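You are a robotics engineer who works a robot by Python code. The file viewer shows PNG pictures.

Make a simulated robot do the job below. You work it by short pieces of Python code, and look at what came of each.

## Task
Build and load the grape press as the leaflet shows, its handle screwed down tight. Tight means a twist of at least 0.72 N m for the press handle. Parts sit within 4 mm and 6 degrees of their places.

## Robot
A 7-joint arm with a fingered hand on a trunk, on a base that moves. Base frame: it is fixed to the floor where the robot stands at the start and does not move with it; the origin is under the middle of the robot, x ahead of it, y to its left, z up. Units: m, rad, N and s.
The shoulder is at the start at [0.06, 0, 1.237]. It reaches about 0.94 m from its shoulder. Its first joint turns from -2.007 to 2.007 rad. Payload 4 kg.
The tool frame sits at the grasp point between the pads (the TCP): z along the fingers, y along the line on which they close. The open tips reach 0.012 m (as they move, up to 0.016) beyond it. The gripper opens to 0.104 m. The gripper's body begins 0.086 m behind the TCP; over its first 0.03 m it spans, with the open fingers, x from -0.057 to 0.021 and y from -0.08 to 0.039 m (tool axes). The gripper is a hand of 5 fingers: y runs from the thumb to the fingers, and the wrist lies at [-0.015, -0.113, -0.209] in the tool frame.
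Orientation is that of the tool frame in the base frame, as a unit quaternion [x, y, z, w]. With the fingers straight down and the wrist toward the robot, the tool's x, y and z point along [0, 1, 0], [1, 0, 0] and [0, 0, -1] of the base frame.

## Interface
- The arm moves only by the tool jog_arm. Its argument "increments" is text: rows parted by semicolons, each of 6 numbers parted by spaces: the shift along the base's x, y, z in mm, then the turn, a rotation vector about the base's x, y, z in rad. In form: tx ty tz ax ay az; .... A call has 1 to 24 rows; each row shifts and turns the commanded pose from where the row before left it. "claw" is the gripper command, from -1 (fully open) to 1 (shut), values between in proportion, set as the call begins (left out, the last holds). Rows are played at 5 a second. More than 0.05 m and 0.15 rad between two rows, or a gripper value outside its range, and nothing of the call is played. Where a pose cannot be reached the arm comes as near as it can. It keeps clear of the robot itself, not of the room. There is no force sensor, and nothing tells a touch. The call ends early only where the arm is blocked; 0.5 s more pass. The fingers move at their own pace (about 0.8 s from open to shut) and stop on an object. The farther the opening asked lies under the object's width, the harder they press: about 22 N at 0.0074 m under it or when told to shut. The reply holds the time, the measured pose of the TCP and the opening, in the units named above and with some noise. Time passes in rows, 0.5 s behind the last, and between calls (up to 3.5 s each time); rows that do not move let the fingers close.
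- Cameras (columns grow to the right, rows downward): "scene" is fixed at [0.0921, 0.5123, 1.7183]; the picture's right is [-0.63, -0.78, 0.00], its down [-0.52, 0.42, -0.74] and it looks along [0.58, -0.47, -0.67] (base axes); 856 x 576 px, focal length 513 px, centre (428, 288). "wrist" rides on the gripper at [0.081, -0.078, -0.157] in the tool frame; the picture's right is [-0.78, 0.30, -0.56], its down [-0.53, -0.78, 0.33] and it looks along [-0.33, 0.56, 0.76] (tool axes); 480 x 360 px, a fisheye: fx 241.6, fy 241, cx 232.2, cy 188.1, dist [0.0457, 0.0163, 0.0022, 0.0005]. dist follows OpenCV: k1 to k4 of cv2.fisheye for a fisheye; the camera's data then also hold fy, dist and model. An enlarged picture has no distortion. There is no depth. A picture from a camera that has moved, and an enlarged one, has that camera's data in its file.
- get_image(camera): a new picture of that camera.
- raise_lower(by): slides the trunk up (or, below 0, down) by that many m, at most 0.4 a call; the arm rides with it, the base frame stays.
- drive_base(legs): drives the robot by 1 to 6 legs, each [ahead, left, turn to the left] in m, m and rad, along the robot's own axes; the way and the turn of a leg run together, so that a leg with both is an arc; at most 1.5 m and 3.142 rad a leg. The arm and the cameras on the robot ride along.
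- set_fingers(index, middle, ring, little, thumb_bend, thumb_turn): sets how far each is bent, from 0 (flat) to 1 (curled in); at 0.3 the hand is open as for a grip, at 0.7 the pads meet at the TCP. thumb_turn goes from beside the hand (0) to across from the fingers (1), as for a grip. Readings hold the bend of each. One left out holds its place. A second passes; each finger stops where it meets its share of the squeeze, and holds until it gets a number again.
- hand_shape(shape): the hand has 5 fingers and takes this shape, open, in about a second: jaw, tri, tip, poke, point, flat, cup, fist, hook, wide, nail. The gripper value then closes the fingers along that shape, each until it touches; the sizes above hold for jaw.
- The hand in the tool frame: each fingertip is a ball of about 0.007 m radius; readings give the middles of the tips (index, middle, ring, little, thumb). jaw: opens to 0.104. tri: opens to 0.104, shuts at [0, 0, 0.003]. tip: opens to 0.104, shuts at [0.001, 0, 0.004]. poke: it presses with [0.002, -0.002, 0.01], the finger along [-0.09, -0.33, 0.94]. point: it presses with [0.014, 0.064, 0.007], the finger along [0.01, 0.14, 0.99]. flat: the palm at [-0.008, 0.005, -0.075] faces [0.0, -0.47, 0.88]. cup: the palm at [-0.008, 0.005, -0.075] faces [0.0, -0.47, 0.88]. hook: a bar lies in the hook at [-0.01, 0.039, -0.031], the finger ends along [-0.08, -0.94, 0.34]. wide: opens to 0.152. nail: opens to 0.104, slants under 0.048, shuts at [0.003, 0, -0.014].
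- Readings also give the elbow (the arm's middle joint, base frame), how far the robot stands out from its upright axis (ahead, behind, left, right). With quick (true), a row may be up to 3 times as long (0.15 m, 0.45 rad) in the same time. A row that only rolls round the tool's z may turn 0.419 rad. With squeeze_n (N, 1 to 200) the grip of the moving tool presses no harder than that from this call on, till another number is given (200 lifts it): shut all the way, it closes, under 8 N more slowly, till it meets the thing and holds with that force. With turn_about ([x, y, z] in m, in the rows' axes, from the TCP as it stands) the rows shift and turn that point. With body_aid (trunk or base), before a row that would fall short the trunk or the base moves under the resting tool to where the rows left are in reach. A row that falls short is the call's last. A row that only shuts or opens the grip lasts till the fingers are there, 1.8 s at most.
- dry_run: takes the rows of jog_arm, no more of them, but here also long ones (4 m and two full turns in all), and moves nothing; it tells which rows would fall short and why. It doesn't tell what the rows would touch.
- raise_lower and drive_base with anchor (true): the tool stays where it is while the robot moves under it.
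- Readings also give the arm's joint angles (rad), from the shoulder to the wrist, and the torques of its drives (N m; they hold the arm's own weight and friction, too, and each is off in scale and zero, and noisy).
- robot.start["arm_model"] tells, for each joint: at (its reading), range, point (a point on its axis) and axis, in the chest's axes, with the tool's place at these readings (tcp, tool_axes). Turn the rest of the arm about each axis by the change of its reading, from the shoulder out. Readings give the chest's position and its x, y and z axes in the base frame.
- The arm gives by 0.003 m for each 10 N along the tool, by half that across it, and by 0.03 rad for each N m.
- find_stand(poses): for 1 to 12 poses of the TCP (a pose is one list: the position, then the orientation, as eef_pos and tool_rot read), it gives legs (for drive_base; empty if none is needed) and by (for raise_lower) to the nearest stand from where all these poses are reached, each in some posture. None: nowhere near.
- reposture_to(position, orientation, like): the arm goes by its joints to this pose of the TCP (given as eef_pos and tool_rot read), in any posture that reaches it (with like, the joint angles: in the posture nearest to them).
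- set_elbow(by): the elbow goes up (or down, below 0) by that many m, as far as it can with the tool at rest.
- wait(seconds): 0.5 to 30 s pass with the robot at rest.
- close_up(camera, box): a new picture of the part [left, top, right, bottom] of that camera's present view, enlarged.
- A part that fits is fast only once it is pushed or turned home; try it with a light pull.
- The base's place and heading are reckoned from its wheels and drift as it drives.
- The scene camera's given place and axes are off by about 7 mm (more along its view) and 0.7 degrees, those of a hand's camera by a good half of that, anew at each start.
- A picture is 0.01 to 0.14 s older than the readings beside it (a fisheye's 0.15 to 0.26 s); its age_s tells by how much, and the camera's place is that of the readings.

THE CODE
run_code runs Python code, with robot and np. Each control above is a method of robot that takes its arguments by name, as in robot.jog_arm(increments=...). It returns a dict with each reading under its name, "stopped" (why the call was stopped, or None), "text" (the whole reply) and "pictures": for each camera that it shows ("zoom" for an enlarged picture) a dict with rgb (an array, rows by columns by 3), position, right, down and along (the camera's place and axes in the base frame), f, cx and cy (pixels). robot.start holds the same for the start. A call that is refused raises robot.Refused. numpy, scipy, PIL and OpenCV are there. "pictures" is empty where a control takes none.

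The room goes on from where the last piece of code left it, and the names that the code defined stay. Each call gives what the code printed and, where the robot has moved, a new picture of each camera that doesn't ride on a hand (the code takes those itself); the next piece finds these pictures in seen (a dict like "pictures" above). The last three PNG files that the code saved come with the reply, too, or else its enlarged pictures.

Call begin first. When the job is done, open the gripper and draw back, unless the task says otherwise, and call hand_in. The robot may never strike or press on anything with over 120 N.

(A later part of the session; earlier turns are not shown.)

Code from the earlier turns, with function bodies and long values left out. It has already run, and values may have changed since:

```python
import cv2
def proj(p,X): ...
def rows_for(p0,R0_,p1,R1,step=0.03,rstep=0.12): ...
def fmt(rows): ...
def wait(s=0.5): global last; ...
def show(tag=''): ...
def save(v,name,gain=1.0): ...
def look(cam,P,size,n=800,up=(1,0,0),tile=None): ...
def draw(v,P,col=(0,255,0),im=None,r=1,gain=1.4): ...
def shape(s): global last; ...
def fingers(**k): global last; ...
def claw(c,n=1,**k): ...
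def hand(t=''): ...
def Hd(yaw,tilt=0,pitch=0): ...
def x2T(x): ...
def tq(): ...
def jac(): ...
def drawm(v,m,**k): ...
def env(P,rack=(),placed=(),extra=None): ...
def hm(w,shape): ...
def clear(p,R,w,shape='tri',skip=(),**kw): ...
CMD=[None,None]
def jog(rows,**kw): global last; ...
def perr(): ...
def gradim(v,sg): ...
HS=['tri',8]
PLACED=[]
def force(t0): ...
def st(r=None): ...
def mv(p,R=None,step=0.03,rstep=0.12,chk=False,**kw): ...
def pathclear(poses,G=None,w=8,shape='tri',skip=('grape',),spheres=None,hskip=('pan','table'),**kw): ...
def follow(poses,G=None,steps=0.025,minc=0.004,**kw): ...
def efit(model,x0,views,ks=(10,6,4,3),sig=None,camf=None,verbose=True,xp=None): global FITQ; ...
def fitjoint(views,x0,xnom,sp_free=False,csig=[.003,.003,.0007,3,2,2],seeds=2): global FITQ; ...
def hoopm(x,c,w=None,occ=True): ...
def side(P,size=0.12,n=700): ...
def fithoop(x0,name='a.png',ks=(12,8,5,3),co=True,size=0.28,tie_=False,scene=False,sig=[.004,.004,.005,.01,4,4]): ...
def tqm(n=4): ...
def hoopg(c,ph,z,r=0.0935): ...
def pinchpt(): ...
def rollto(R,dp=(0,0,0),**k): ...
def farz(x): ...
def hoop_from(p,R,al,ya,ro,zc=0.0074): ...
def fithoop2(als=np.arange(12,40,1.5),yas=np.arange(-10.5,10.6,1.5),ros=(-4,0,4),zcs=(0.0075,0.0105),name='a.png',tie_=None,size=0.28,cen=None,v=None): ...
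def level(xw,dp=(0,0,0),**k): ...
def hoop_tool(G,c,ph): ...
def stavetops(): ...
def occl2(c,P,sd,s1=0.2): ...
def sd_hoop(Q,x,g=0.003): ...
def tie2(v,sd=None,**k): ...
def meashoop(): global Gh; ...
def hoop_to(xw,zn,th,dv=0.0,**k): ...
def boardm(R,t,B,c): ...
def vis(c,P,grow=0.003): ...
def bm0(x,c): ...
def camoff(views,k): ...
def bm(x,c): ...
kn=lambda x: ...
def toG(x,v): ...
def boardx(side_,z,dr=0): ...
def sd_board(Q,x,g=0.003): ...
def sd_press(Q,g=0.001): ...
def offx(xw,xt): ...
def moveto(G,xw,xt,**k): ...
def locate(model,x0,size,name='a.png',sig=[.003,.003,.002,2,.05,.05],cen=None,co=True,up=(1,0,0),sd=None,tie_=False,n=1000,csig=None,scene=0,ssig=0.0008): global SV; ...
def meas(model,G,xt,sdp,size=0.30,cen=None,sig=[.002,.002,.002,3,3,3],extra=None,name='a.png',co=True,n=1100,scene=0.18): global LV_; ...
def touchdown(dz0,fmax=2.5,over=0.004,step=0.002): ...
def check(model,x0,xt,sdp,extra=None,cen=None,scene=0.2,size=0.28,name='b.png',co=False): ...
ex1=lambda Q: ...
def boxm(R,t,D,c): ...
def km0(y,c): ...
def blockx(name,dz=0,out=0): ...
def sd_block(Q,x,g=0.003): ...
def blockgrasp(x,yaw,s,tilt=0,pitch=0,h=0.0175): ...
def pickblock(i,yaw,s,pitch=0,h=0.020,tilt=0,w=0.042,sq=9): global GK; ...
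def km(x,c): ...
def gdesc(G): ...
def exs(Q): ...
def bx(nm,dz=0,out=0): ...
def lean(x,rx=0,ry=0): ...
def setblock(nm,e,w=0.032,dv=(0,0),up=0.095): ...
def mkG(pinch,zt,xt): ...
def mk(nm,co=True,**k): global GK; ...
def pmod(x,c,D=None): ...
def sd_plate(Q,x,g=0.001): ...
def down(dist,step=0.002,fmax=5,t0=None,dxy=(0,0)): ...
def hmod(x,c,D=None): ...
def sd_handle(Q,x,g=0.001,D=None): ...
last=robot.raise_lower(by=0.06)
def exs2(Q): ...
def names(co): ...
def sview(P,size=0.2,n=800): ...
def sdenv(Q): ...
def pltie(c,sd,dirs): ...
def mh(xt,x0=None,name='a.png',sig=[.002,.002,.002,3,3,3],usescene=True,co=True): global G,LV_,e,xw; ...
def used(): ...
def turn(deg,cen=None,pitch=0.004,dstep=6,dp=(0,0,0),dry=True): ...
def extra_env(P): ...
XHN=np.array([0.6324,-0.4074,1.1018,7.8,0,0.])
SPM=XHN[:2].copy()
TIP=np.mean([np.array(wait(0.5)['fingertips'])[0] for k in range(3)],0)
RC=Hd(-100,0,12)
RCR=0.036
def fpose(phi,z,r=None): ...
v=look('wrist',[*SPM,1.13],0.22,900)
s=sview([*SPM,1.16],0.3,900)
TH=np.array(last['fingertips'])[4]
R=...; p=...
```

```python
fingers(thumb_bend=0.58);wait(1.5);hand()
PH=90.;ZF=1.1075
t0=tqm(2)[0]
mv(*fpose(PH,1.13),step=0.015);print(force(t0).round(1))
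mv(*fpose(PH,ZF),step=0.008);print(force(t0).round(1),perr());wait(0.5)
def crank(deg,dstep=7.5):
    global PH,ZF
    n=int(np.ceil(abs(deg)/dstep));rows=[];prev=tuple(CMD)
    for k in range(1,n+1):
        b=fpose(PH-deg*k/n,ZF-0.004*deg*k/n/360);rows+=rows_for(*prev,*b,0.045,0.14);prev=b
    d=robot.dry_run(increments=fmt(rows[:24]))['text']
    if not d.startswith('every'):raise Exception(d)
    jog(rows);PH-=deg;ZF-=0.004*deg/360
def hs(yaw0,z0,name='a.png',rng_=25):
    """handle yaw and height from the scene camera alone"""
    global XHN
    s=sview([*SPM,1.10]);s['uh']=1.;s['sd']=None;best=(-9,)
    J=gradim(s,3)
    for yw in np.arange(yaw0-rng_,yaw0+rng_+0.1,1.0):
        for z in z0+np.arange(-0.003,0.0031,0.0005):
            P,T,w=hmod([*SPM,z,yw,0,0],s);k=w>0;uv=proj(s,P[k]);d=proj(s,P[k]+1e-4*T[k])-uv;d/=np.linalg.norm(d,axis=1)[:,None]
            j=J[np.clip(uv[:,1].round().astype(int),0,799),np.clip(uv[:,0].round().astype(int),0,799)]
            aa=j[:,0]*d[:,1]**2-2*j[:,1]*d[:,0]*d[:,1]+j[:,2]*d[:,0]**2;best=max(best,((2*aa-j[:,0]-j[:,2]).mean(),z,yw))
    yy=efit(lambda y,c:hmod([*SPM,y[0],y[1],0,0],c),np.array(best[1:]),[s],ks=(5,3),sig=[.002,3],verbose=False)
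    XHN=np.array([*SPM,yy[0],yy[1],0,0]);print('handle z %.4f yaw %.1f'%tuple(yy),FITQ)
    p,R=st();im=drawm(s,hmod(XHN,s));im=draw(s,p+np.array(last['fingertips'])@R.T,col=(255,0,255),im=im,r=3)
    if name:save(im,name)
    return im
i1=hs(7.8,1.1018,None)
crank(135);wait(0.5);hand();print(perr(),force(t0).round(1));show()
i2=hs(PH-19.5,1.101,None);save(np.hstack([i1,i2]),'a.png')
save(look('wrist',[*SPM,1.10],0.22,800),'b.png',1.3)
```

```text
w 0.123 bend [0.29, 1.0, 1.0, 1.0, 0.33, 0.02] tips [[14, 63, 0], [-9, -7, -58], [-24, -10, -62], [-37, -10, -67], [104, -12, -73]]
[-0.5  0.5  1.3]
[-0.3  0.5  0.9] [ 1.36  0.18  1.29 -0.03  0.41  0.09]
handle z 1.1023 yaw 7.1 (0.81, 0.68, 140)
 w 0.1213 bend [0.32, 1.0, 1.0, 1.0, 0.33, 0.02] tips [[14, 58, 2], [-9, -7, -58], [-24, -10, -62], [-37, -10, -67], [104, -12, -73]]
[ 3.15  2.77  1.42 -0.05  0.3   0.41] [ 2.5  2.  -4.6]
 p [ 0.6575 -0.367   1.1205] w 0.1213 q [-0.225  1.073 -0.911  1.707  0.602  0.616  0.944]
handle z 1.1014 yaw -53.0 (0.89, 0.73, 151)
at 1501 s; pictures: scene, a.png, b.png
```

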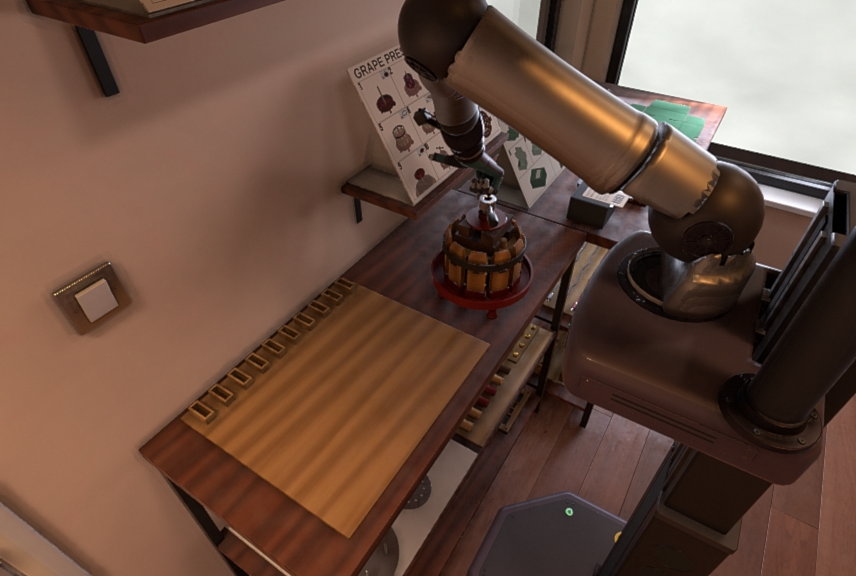

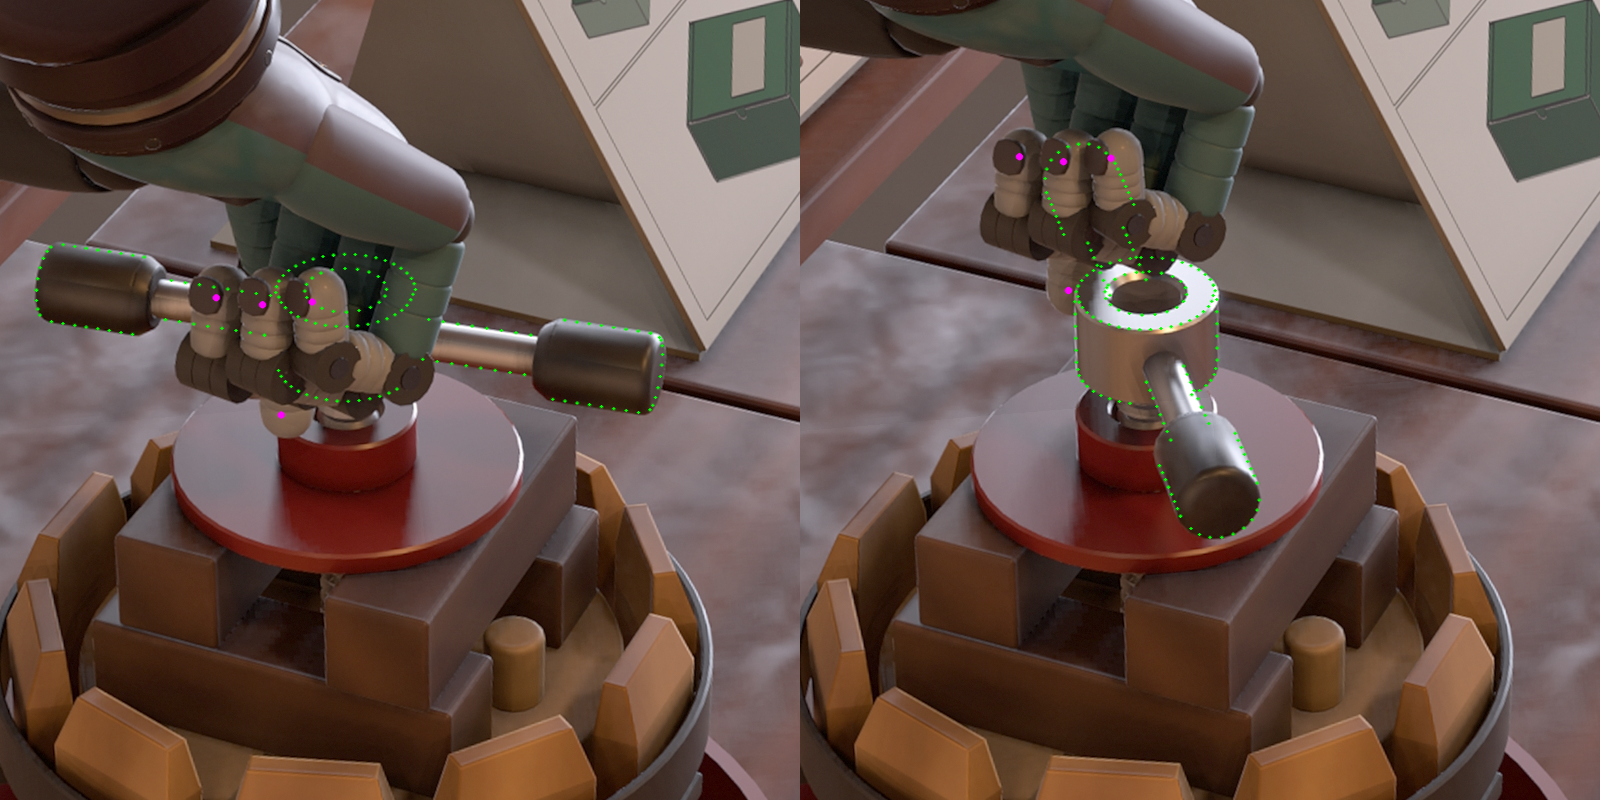

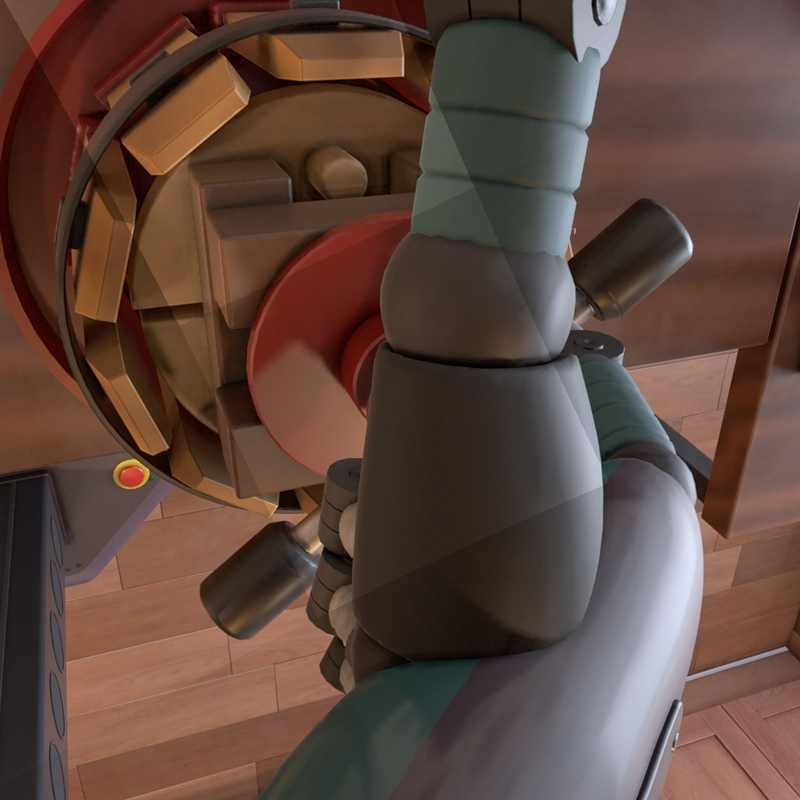

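```python
ims=[]
for k in range(4):
    crank(90);wait(0.5);print(PH,'tip',(np.array(last['fingertips'][0])*1000).round(0),'perr',perr()[:3],'F',force(t0).round(1),'q6',last['joint angles'][5])
    ims.append(cv2.resize(hs(PH-12,ZF-0.0052,None,rng_=20),(600,600),interpolation=cv2.INTER_AREA))
    if abs(XHN[3]-(PH-12))>16:print('lag');break
while len(ims)<4:ims.append(ims[-1]*0)
save(np.vstack([np.hstack(ims[:2]),np.hstack(ims[2:])]),'a.png')
```

```text
-135.0 tip [16. 64. -2.] perr [ 2.81 -0.71  2.23] F [ 2.9 -1.8  0.3] q6 0.487
handle z 1.1005 yaw -144.1 (0.8, 0.82, 154)
-225.0 tip [13. 68. -2.] perr [-0.42 -2.93  0.38] F [-1.5 -3.5  1.4] q6 0.506
handle z 1.0994 yaw -231.0 (0.99, 0.76, 147)
-315.0 tip [10. 61.  1.] perr [-0.83 -0.16  0.37] F [-2.5  1.1 -4. ] q6 0.635
handle z 1.0984 yaw -326.7 (0.78, 0.8, 143)
-405.0 tip [14. 58.  2.] perr [2.98 0.94 1.39] F [ 2.2  2.2 -3.4] q6 0.611
handle z 1.0974 yaw -413.6 (0.73, 0.79, 149)
at 1515 s; pictures: scene, a.png
```

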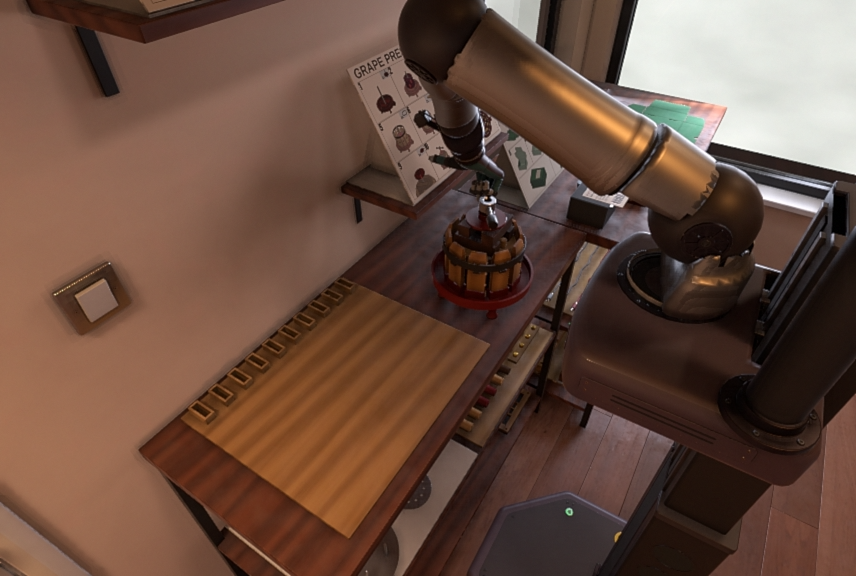

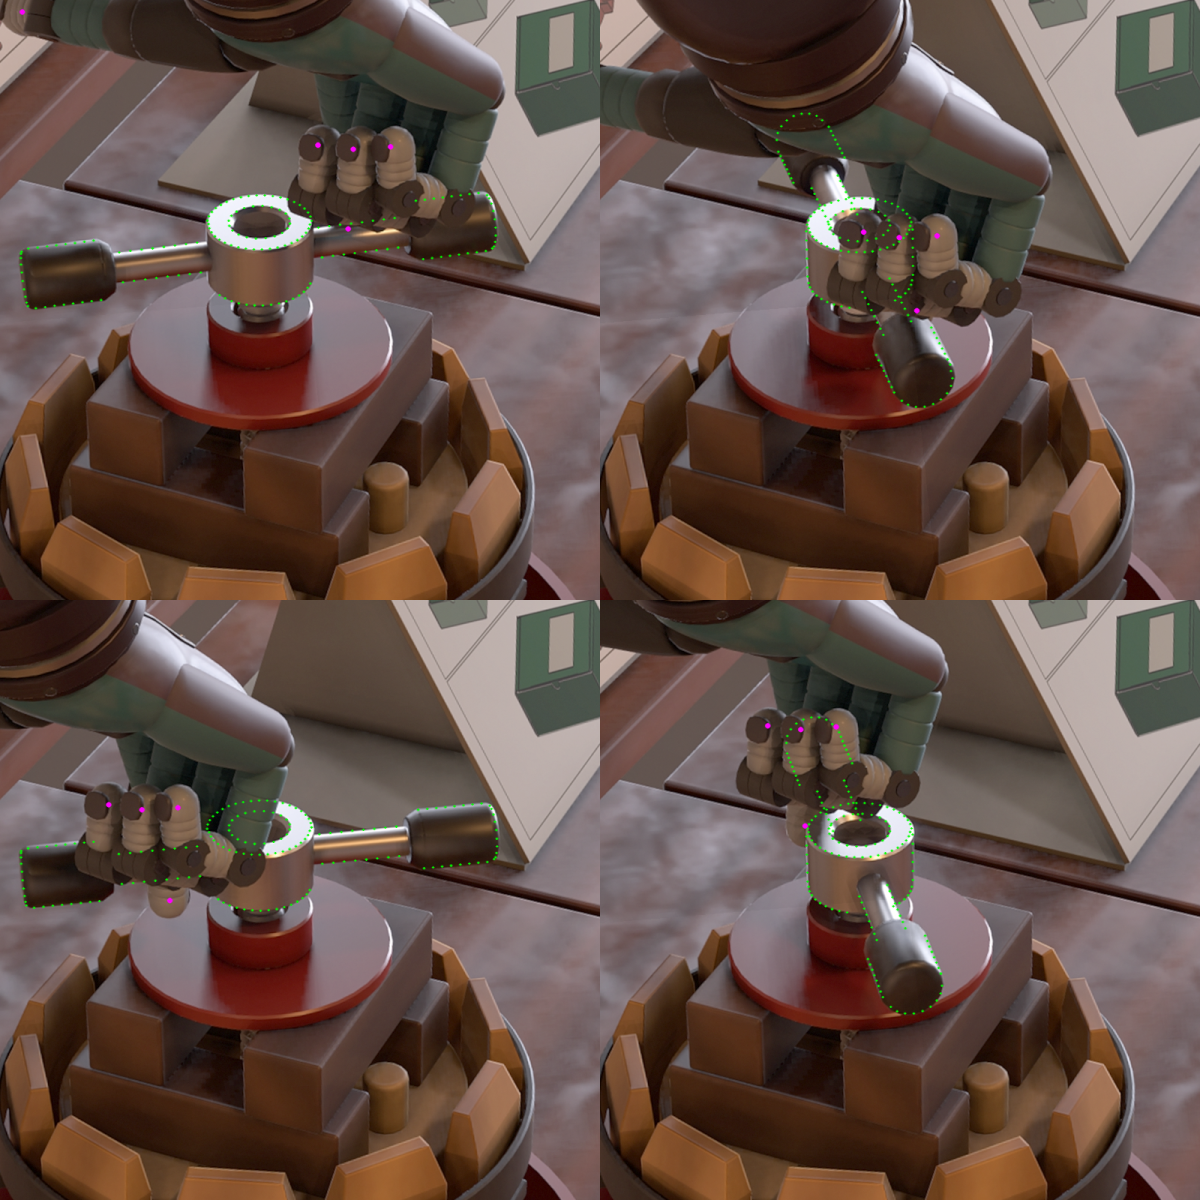

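```python
ims=[]
for k in range(8):
    crank(90);wait(0.5);print(PH,'tip',(np.array(last['fingertips'][0])*1000).round(0),'perr',perr()[:3],'F',force(t0).round(1),'q6',last['joint angles'][5])
    ims.append(cv2.resize(hs(PH-10,ZF-0.0046,None,rng_=20),(600,600),interpolation=cv2.INTER_AREA))
    if abs(XHN[3]-(PH-10))>8:print('lag');break
while len(ims)<4:ims.append(ims[-1]*0)
ims=ims[-4:]
save(np.vstack([np.hstack(ims[:2]),np.hstack(ims[2:])]),'a.png')
```

```text
-495.0 tip [16. 65. -1.] perr [ 3.1  -0.65 -1.26] F [ 3.  -2.2  0.2] q6 0.48
handle z 1.0965 yaw -502.2 (0.78, 0.78, 148)
-585.0 tip [13. 68. -2.] perr [-0.99 -1.56  0.53] F [-1.5 -3.6  0.6] q6 0.499
handle z 1.0955 yaw -590.9 (0.95, 0.74, 147)
-675.0 tip [11. 61.  1.] perr [ 1.88 -0.7  -2.14] F [-2.5  1.2 -3.4] q6 0.625
handle z 1.0944 yaw -688.5 (0.76, 0.72, 144)
-765.0 tip [14. 58.  2.] perr [ 2.31  1.12 -0.62] F [ 2.2  2.2 -3. ] q6 0.602
handle z 1.0933 yaw -775.0 (0.61, 0.75, 151)
-855.0 tip [16. 64. -1.] perr [ 3.45 -1.21 -0.61] F [ 3.3 -1.8 -0.7] q6 0.475
handle z 1.0925 yaw -863.0 (0.78, 0.82, 151)
-945.0 tip [13. 67. -2.] perr [ 1.21 -3.52  0.26] F [-1.3 -3.4  0.6] q6 0.499
handle z 1.0916 yaw -951.3 (0.99, 0.73, 151)
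-1035.0 tip [10. 61.  1.] perr [-0.29  0.72  0.5 ] F [-2.3  0.9 -4.1] q6 0.621
handle z 1.0904 yaw -1047.0 (0.85, 0.77, 145)
-1125.0 tip [15. 58.  1.] perr [ 1.02  0.76 -0.59] F [ 2.5  2.1 -4.4] q6 0.593
handle z 1.0893 yaw -1135.6 (0.65, 0.84, 147)
at 1541 s; pictures: scene, a.png
```

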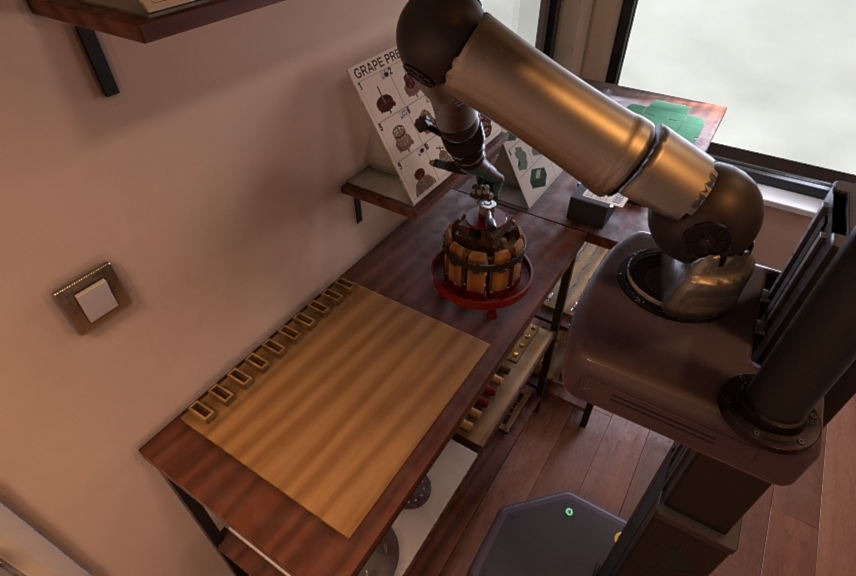

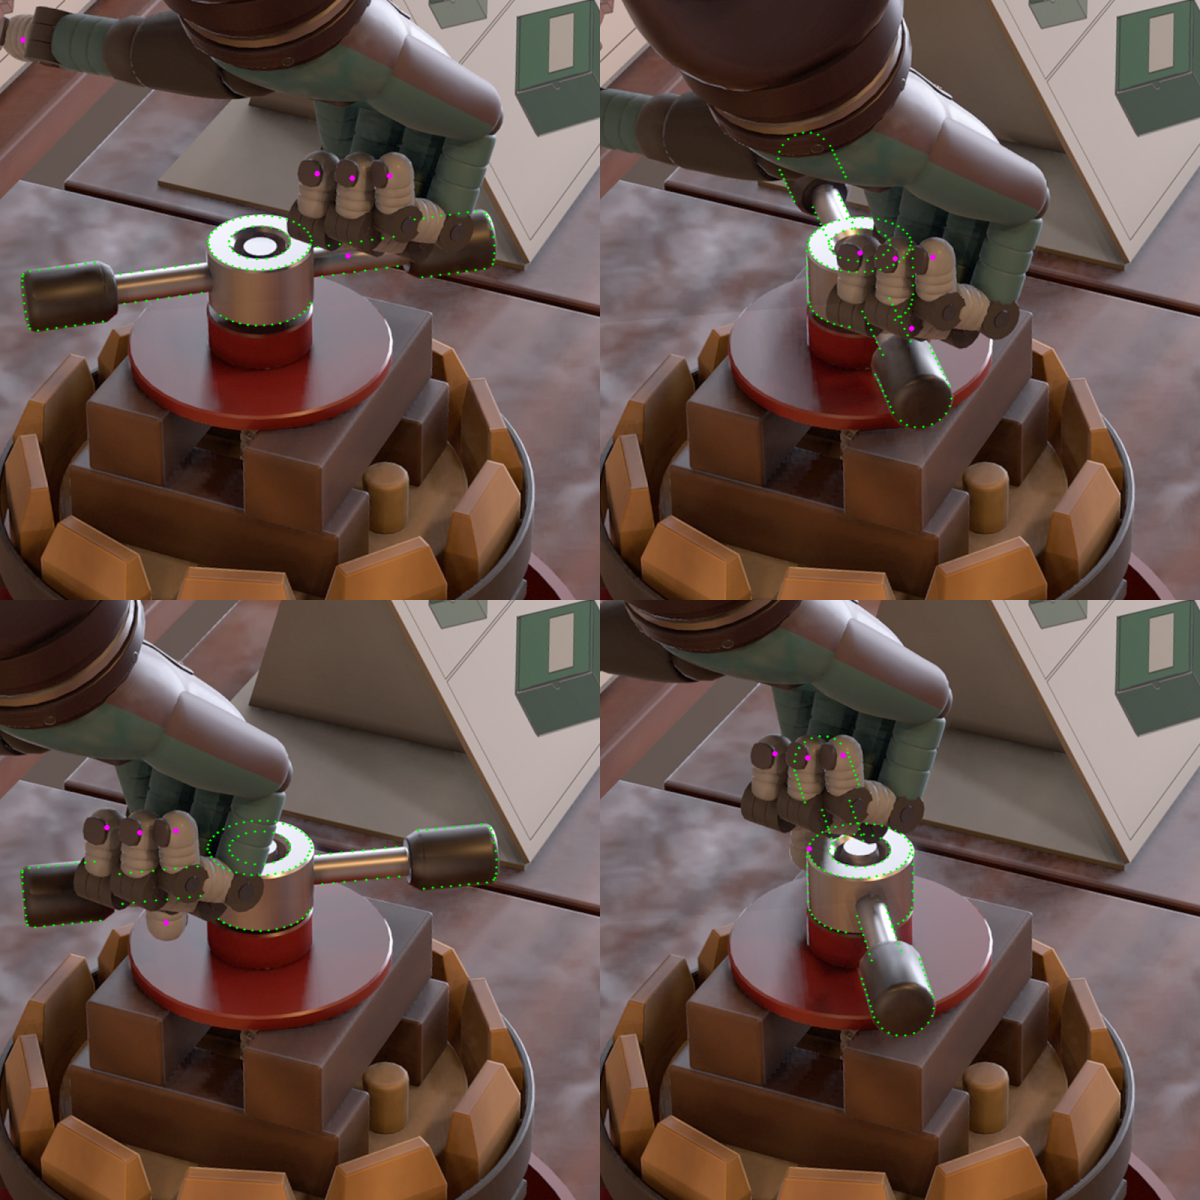

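```python
crank(75);wait(0.5);hs(PH-10,ZF-0.0046,None,rng_=12)
for k in range(16):
    crank(15);wait(0.5);tp=(np.array(last['fingertips'][0])-TIP)*1000
    im=hs(PH-8,XHN[2],None,rng_=12)
    print('  PH',PH,'give',tp.round(1),'%.1f'%np.hypot(*tp[:2]),'lag %.1f'%(XHN[3]-PH),'F',force(t0).round(1))
    if np.hypot(*tp[:2])>7.5 or XHN[3]-PH>-1.5:print('resists');break
save(im,'a.png');save(side([*SPM,1.09],0.09,800),'b.png',1.3)
```

```text
handle z 1.0886 yaw -1209.3 (0.82, 0.78, 155)
handle z 1.0885 yaw -1222.6 (0.79, 0.8, 151)
  PH -1215.0 give [ 1.5  1.2 -1.6] 1.9 lag -7.6 F [ 3.  -1.9 -0.4]
handle z 1.0884 yaw -1237.0 (0.9, 0.79, 155)
  PH -1230.0 give [ 1.6  1.8 -0.7] 2.4 lag -7.0 F [ 2.8 -2.7  0.1]
handle z 1.0883 yaw -1250.1 (0.68, 0.78, 153)
  PH -1245.0 give [ 1.7  2.3 -1.1] 2.9 lag -5.1 F [ 1.8 -3.   1. ]
handle z 1.0882 yaw -1259.4 (0.7, 0.79, 156)
  PH -1260.0 give [ 1.7  5.1 -2.3] 5.4 lag 0.6 F [ 2.2 -5.   0.8]
resists
at 1549 s; pictures: scene, a.png, b.png
```

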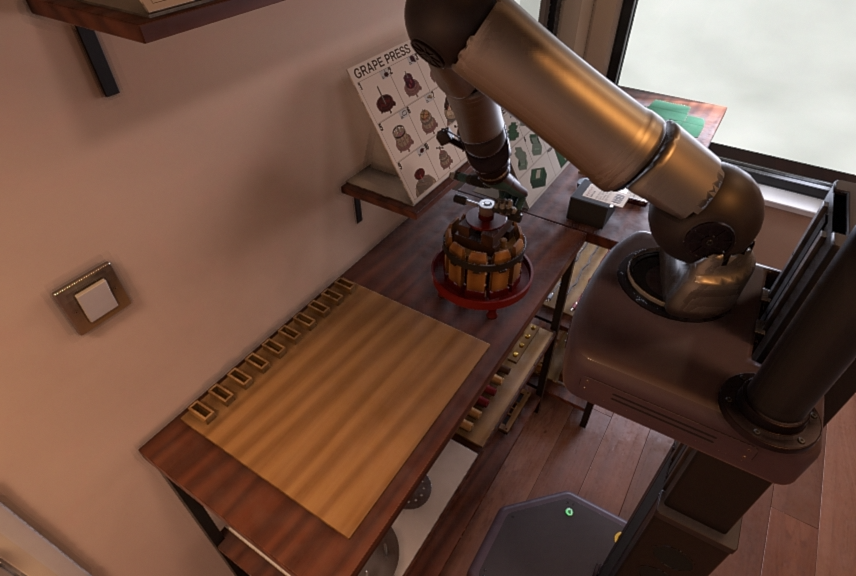

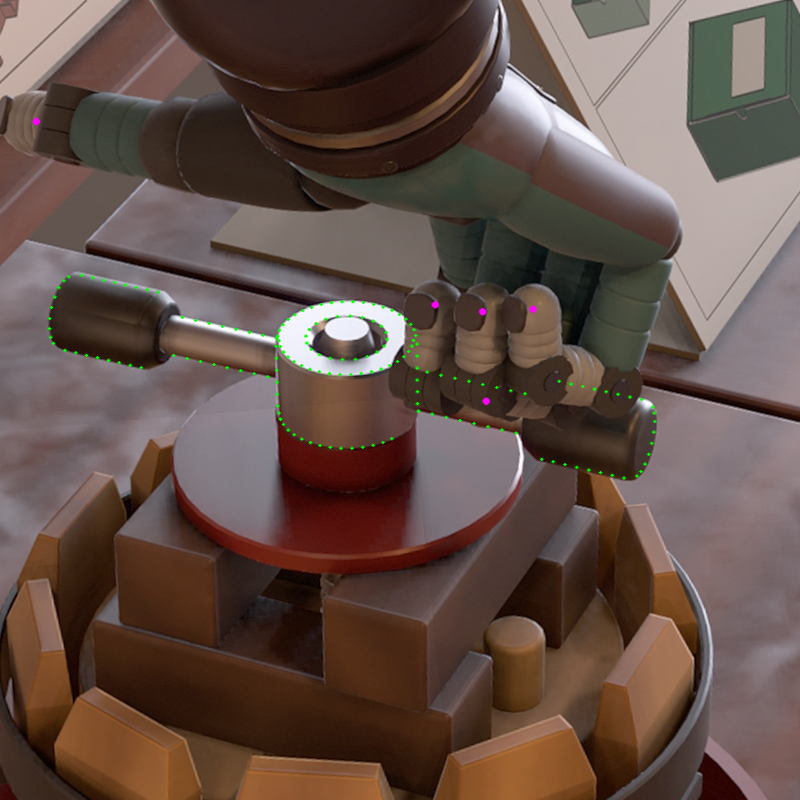

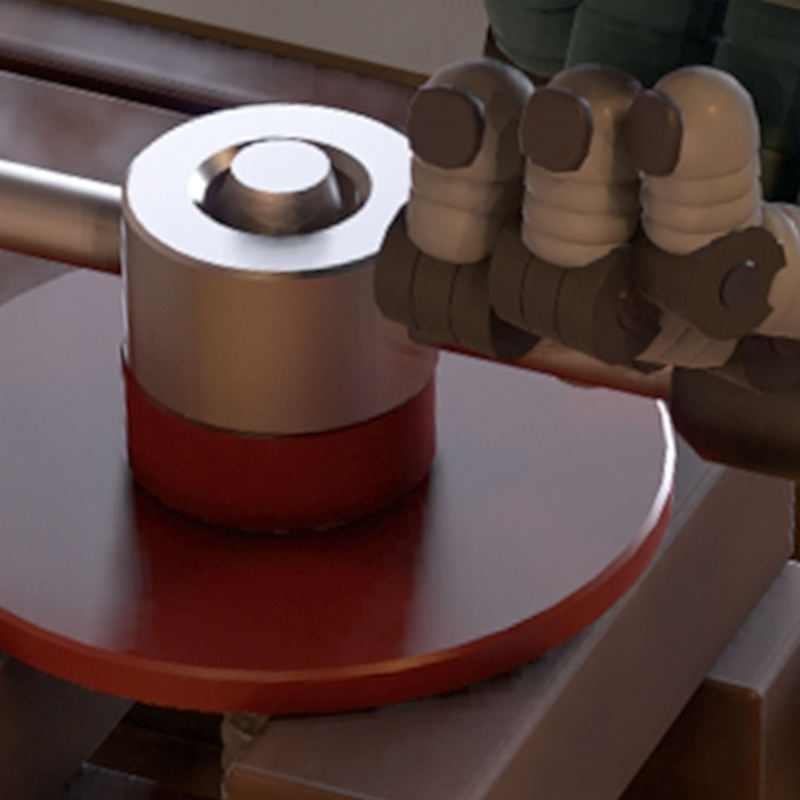

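```python
XHN[3]=(XHN[3]+180)%360-180;print(XHN)
mv(*fpose(PH+20,ZF),step=0.005);mv(*fpose(PH+45,ZF),step=0.006);wait(0.5);hand()
mv(CMD[0]+[0,0,0.03],step=0.01);mv(CMD[0]+[0,0,0.05],step=0.02)
mv(np.array([*SPM,1.185]),Hd(-110),step=0.015,rstep=0.06,chk=True)
shape('tri');claw(-1.0,3,squeeze_n=200);wait(2.0);hand();HS[:]=['tri',104];show()
hs(XHN[3],XHN[2],'a.png',rng_=6)
CT=np.array([-0.0045,0,0])
def cpose(yaw,z):
    R=Hd(yaw);return np.array([*SPM,z])-R@CT,R
for z in (1.10,1.095,1.09):
    print(z,clear(*cpose(XHN[3]+28,z),104,placed=PLACED,extra=extra_env),clear(*cpose(XHN[3]+28,z),104,placed=PLACED,extra=extra_env,skip=('handle',)),clear(*cpose(XHN[3]-20,z),104,placed=PLACED,extra=extra_env,skip=('handle','spindle','plate','blkF','blkN')))
A,nm=hm(104,'tri');print(A[nm=='rest'][np.argsort(-(A[nm=='rest'][:,2]+A[nm=='rest'][:,3]))[:6]])
for n_ in('thumb','middle'):print(n_,A[nm==n_][np.argsort(-A[nm==n_][:,2])[:12:2]])
```

```text
[   0.6324   -0.4074    1.0882 -179.3572    0.        0.    ]
 w 0.123 bend [0.28, 1.0, 1.0, 1.0, 0.33, 0.02] tips [[14, 63, 1], [-9, -7, -58], [-24, -10, -62], [-37, -10, -67], [104, -12, -73]]
 w 0.0986 bend [0.3, 0.3, 0.95, 0.96, 0.33, 0.97] tips [[9, 60, 2], [-8, 60, 4], [-24, -7, -57], [-36, -8, -62], [0, -60, 2]]
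 p [ 0.6337 -0.4059  1.1847] w 0.0986 q [-0.356  1.147 -1.155  1.705  0.511  0.757  1.161]
handle z 1.0882 yaw -179.2 (0.7, 0.83, 169)
1.1 (0.0061, 'handle', 'thumb') (0.0198, 'plate', 'middle') (0.0494, 'blkL', 'middle')
1.095 (0.0062, 'handle', 'thumb') (0.0158, 'blkN', 'index') (0.0445, 'blkR', 'thumb')
1.09 (0.0062, 'handle', 'thumb') (0.0108, 'blkN', 'index') (0.0395, 'blkR', 'thumb')
[[-0.0285  0.024  -0.035   0.0085]
 [-0.0285  0.024  -0.035   0.0085]
 [-0.0281  0.02   -0.0353  0.0084]
 [-0.0277  0.016  -0.0357  0.0083]
 [-0.0272  0.012  -0.036   0.0083]
 [-0.0268  0.008  -0.0363  0.0082]]
thumb [[ 0.     -0.0605  0.002   0.0085]
 [ 0.001  -0.0631 -0.0065  0.0088]
 [ 0.002  -0.0658 -0.015   0.009 ]
 [ 0.0023 -0.064  -0.0189  0.0092]
 [ 0.003  -0.0605 -0.0267  0.0097]
 [ 0.0037 -0.057  -0.0344  0.0101]]
middle [[-0.009   0.0595  0.0045  0.007 ]
 [-0.009   0.0654 -0.0018  0.0075]
 [-0.009   0.0713 -0.008   0.008 ]
 [-0.0091  0.0714 -0.0123  0.0081]
 [-0.0094  0.0716 -0.0208  0.0084]
 [-0.0097  0.0717 -0.0293  0.0087]]
at 1559 s; pictures: scene, a.png
```

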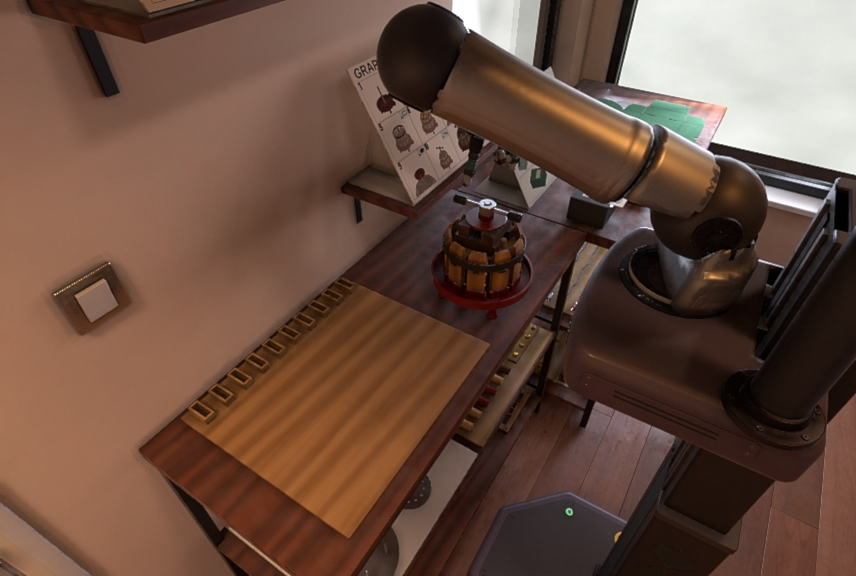

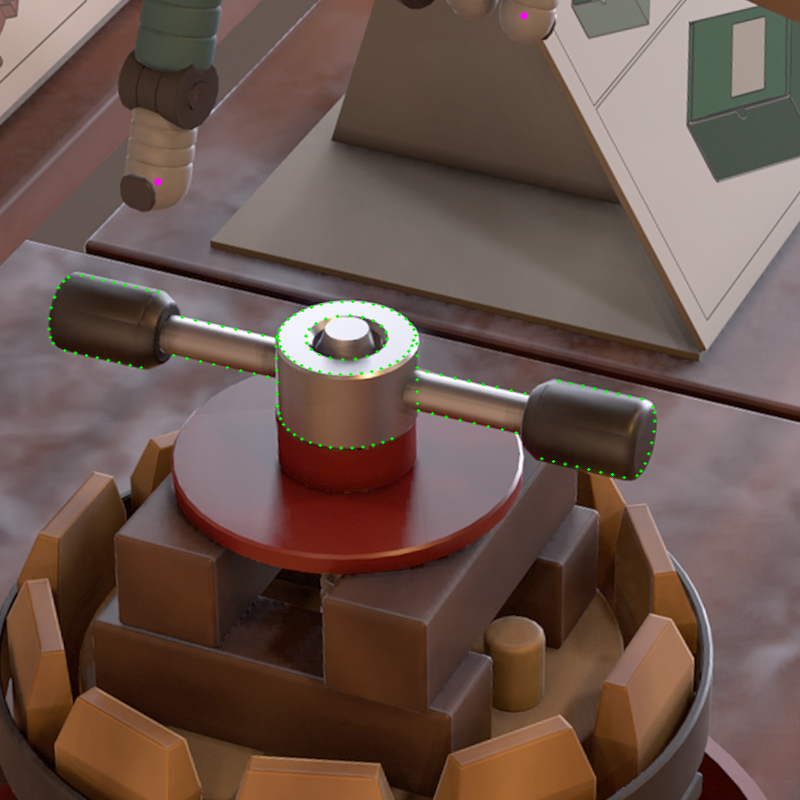

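```python
CT=np.array([-0.0045,0.0035,0]);Y0=-150
kw=dict(w=104,shape='tri',extra=extra_env)
follow([cpose(-130,1.16),cpose(-145,1.135),cpose(Y0,1.135)],minc=0.008,steps=0.012,**kw);show()
rows=[];prev=tuple(CMD)
for yw in range(Y0-5,-231,-5):
    b=cpose(yw,1.135);rows+=rows_for(*prev,*b,0.15,0.4);prev=b
print(robot.dry_run(increments=fmt(rows))['text'])
print(pathclear([cpose(yw,1.093) for yw in(-150,-180,-210)],None,skip=('handle',),**kw))
```

```text
clear (0.0222, 'handle', 'middle', 2, np.float64(1.0))
 p [ 0.6398 -0.4085  1.133 ] w 0.0986 q [-0.192  1.395 -1.173  1.354  0.62   1.288  1.763]
every row is in reach
fingertips at the last pose, as now bent (base frame): [[0.677, -0.163, 1.13], [0.685, -0.148, 1.129], [0.75, -0.169, 1.189], [0.757, -0.159, 1.195], [0.783, -0.217, 1.131]]
(0.0121, 'plate', 'middle', 0, np.float64(0.0))
at 1562 s; pictures: scene
```

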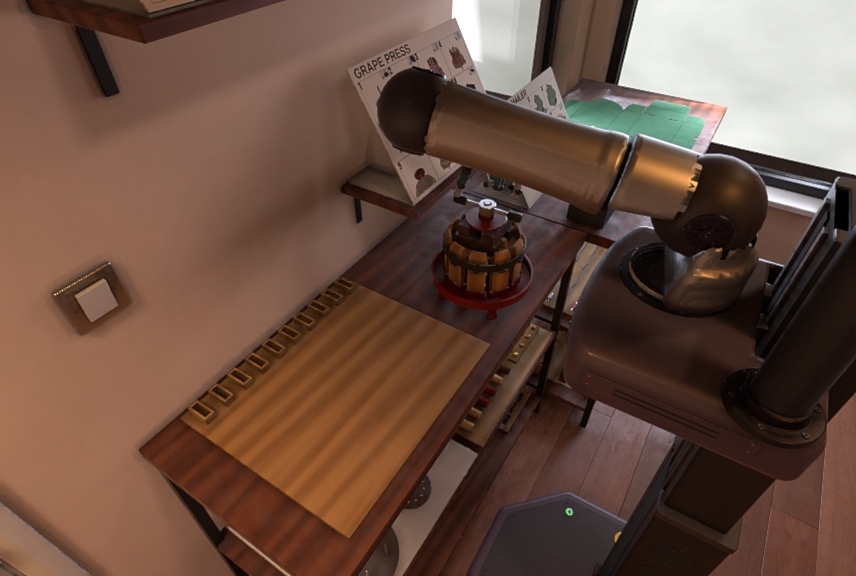

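```python
def rec(n=4):
    T=[];E=[];F=[]
    for k in range(n):
        wait(0.5);T.append(tq());E.append(perr());F.append(np.array(last['fingertips']))
    return dict(tau=np.mean(T,0),sd=np.std(T,0),e=np.mean(E,0),tips=np.mean(F,0),q=np.array(last['joint angles']),J=jac())
mv(*cpose(Y0+4,1.135),rstep=0.04);mv(*cpose(Y0,1.135),rstep=0.04)
BASE={}
for yw in range(Y0,-216,-5):
    mv(*cpose(yw,1.135),rstep=0.03);BASE[yw]=r_=rec()
    print(yw,'q',r_['q'].round(2),'tau',r_['tau'].round(2),'sd',r_['sd'][4:].round(2),'rot',r_['e'][3:].round(2))
for yw in range(-205,Y0+1,10):mv(*cpose(yw,1.135),rstep=0.06)
mv(*cpose(Y0+2,1.135),rstep=0.06);show()
```

```text
-150 q [-0.19  1.39 -1.17  1.35  0.62  1.29  1.76] tau [ -0.42 -20.72  -7.38  -1.93  -0.8   -0.01  -0.23] sd [0.01 0.01 0.01] rot [0.22 0.15 0.11]
-155 q [-0.16  1.4  -1.17  1.31  0.62  1.36  1.83] tau [ -0.48 -21.13  -7.13  -1.84  -0.85   0.05  -0.23] sd [0.01 0.03 0.02] rot [0.1  0.31 0.06]
-160 q [-0.13  1.41 -1.17  1.27  0.64  1.42  1.9 ] tau [ -0.5  -21.44  -7.    -2.03  -0.83   0.12  -0.24] sd [0.02 0.03 0.03] rot [0.17 0.22 0.16]
-165 q [-0.1   1.43 -1.19  1.23  0.68  1.48  1.96] tau [ -0.46 -21.46  -6.93  -1.82  -0.8    0.15  -0.22] sd [0.04 0.04 0.01] rot [ 0.31  0.03 -0.04]
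-170 q [-0.07  1.43 -1.18  1.2   0.69  1.54  2.03] tau [ -0.31 -21.77  -6.68  -1.78  -0.8    0.24  -0.24] sd [0.07 0.05 0.02] rot [ 0.23  0.23 -0.  ]
-175 q [-0.04  1.44 -1.18  1.17  0.71  1.59  2.1 ] tau [ -0.48 -22.1   -6.47  -1.89  -0.75   0.24  -0.22] sd [0.02 0.02 0.03] rot [0.28 0.28 0.06]
-180 q [-0.01  1.44 -1.17  1.14  0.73  1.64  2.17] tau [ -0.34 -22.27  -6.53  -2.2   -0.72   0.3   -0.23] sd [0.02 0.01 0.04] rot [ 0.32  0.08 -0.03]
-185 q [ 0.02  1.44 -1.16  1.1   0.75  1.68  2.24] tau [ -0.43 -22.64  -6.27  -2.11  -0.68   0.35  -0.23] sd [0.02 0.01 0.  ] rot [ 0.42  0.2  -0.03]
-190 q [ 0.04  1.44 -1.16  1.09  0.78  1.72  2.31] tau [ -0.5  -22.75  -6.13  -2.1   -0.62   0.38  -0.22] sd [0.03 0.03 0.02] rot [ 0.41 -0.18  0.02]
-195 q [ 0.07  1.44 -1.15  1.06  0.8   1.75  2.39] tau [ -0.6  -22.89  -6.01  -2.22  -0.59   0.45  -0.22] sd [0.01 0.02 0.01] rot [ 0.27 -0.08 -0.04]
-200 q [ 0.1   1.44 -1.14  1.04  0.82  1.79  2.46] tau [ -0.5  -22.96  -5.76  -2.19  -0.56   0.48  -0.23] sd [0.01 0.03 0.02] rot [0.29 0.11 0.01]
-205 q [ 0.12  1.45 -1.15  1.03  0.87  1.82  2.52] tau [ -0.5  -23.14  -5.7   -2.26  -0.46   0.53  -0.23] sd [0.02 0.04 0.03] rot [ 0.56 -0.15 -0.02]
-210 q [ 0.14  1.44 -1.14  1.01  0.9   1.84  2.6 ] tau [ -0.49 -23.47  -5.7   -2.22  -0.43   0.54  -0.23] sd [0.01 0.02 0.03] rot [ 0.3  -0.11 -0.1 ]
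-215 q [ 0.17  1.44 -1.13  1.    0.93  1.86  2.68] tau [ -0.36 -23.24  -5.64  -2.4   -0.38   0.58  -0.25] sd [0.02 0.02 0.03] rot [ 0.29 -0.02 -0.14]
 p [ 0.6392 -0.4107  1.1348] w 0.0986 q [-0.195  1.375 -1.169  1.365  0.597  1.271  1.738]
at 1612 s; pictures: scene
```

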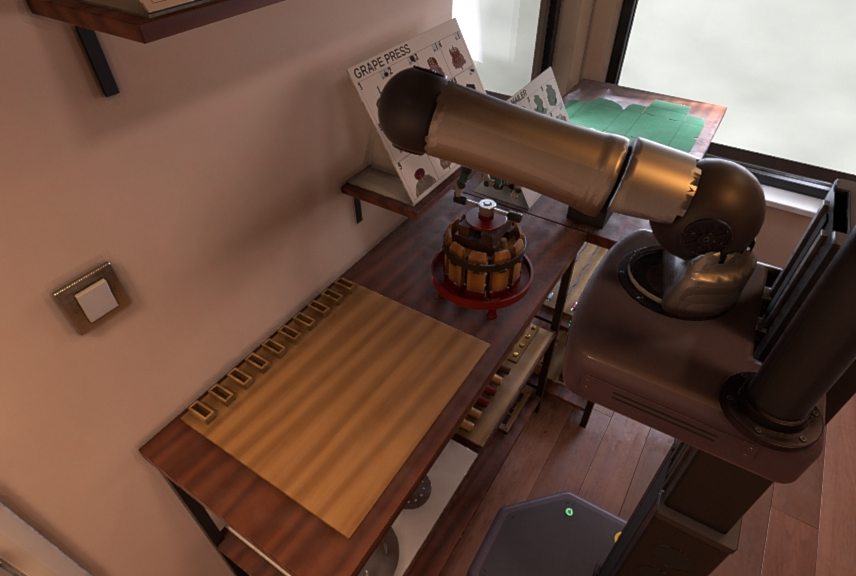

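```python
mh(XHN,x0=XHN,sig=[.001,.001,.001,2,.3,.3],co=False,name='c.png');OFF=LV_['tool'][0]-CMD[0];print('true - cmd',(OFF*1000).round(1))
OFF[2]=0
def cpose2(yaw,z=1.093):
    p,R=cpose(yaw,z);return p-OFF,R
t0=tqm(2)[0]
mv(*cpose2(-148,1.115),step=0.008);print(force(t0).round(1))
mv(*cpose2(-148,1.103),step=0.006);print(force(t0).round(1));hand()
mv(*cpose2(-148),step=0.005);print(force(t0).round(1));wait(0.5);hand()
mh(XHN,x0=XHN,sig=[.001,.001,.001,2,.3,.3],co=False);print('true - cmd',((LV_['tool'][0]-CMD[0])*1000).round(1))
p,R=LV_['tool'];Rh,th=x2T(XHN);print('tips in handle frame',(((p+np.array(last['fingertips'])@R.T)-th)@Rh*1000).round(1))
```

```text
tie [ 0.69 -0.64 -0.75] -0.21 0.87 0.71 163 score 1.57
 plate tie wrist [ 0.3 -0.5  0.3] (0.71, 0.75, 40) scene [ 0.1 -0.2  0.2] (0.46, 0.87, 54)
handle [   0.6323   -0.4073    1.088  -178.9833   -0.5988   -0.1997] off [-0.1  0.1 -0.2 -0.6 -0.2  0.3] (0.75, 0.76, 312) G [-6.7  4.2 45.7]
true - cmd [ 1.9 -1.5 -1.3]
[0.  0.1 0.2]
[ 0.2 -0.   0.7]
 w 0.0986 bend [0.3, 0.3, 0.95, 0.96, 0.33, 0.97] tips [[9, 60, 2], [-8, 60, 4], [-24, -7, -57], [-36, -8, -62], [0, -60, 2]]
[0.1 0.  0.4]
 w 0.0986 bend [0.3, 0.3, 0.95, 0.96, 0.33, 0.97] tips [[9, 60, 2], [-8, 60, 4], [-24, -7, -57], [-36, -8, -62], [0, -60, 2]]
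tie [ 1.04 -0.21 -0.12] 0.08 1.07 0.63 150 score 1.63
 plate tie wrist [-0.6 -0.6 -0.2] (0.63, 0.65, 31) scene [ 0.  -0.2  0.2] (0.5, 0.85, 54)
handle [   0.6325   -0.4072    1.088  -178.8662   -0.163    -0.5963] off [ 0.1  0.2 -0.3 -0.2 -0.6  0.4] (0.9, 0.74, 208) G [-4.7  3.7  4. ]
true - cmd [ 2.3 -1.3 -1.1]
tips in handle frame [[ 40.4  40.8   1.4]
 [ 49.2  26.3   0.4]
 [  0.6 -22.6  60.3]
 [  6.  -32.7  65.9]
 [-56.6 -29.5   1.1]]
at 1617 s; pictures: scene, c.png, a.png
```

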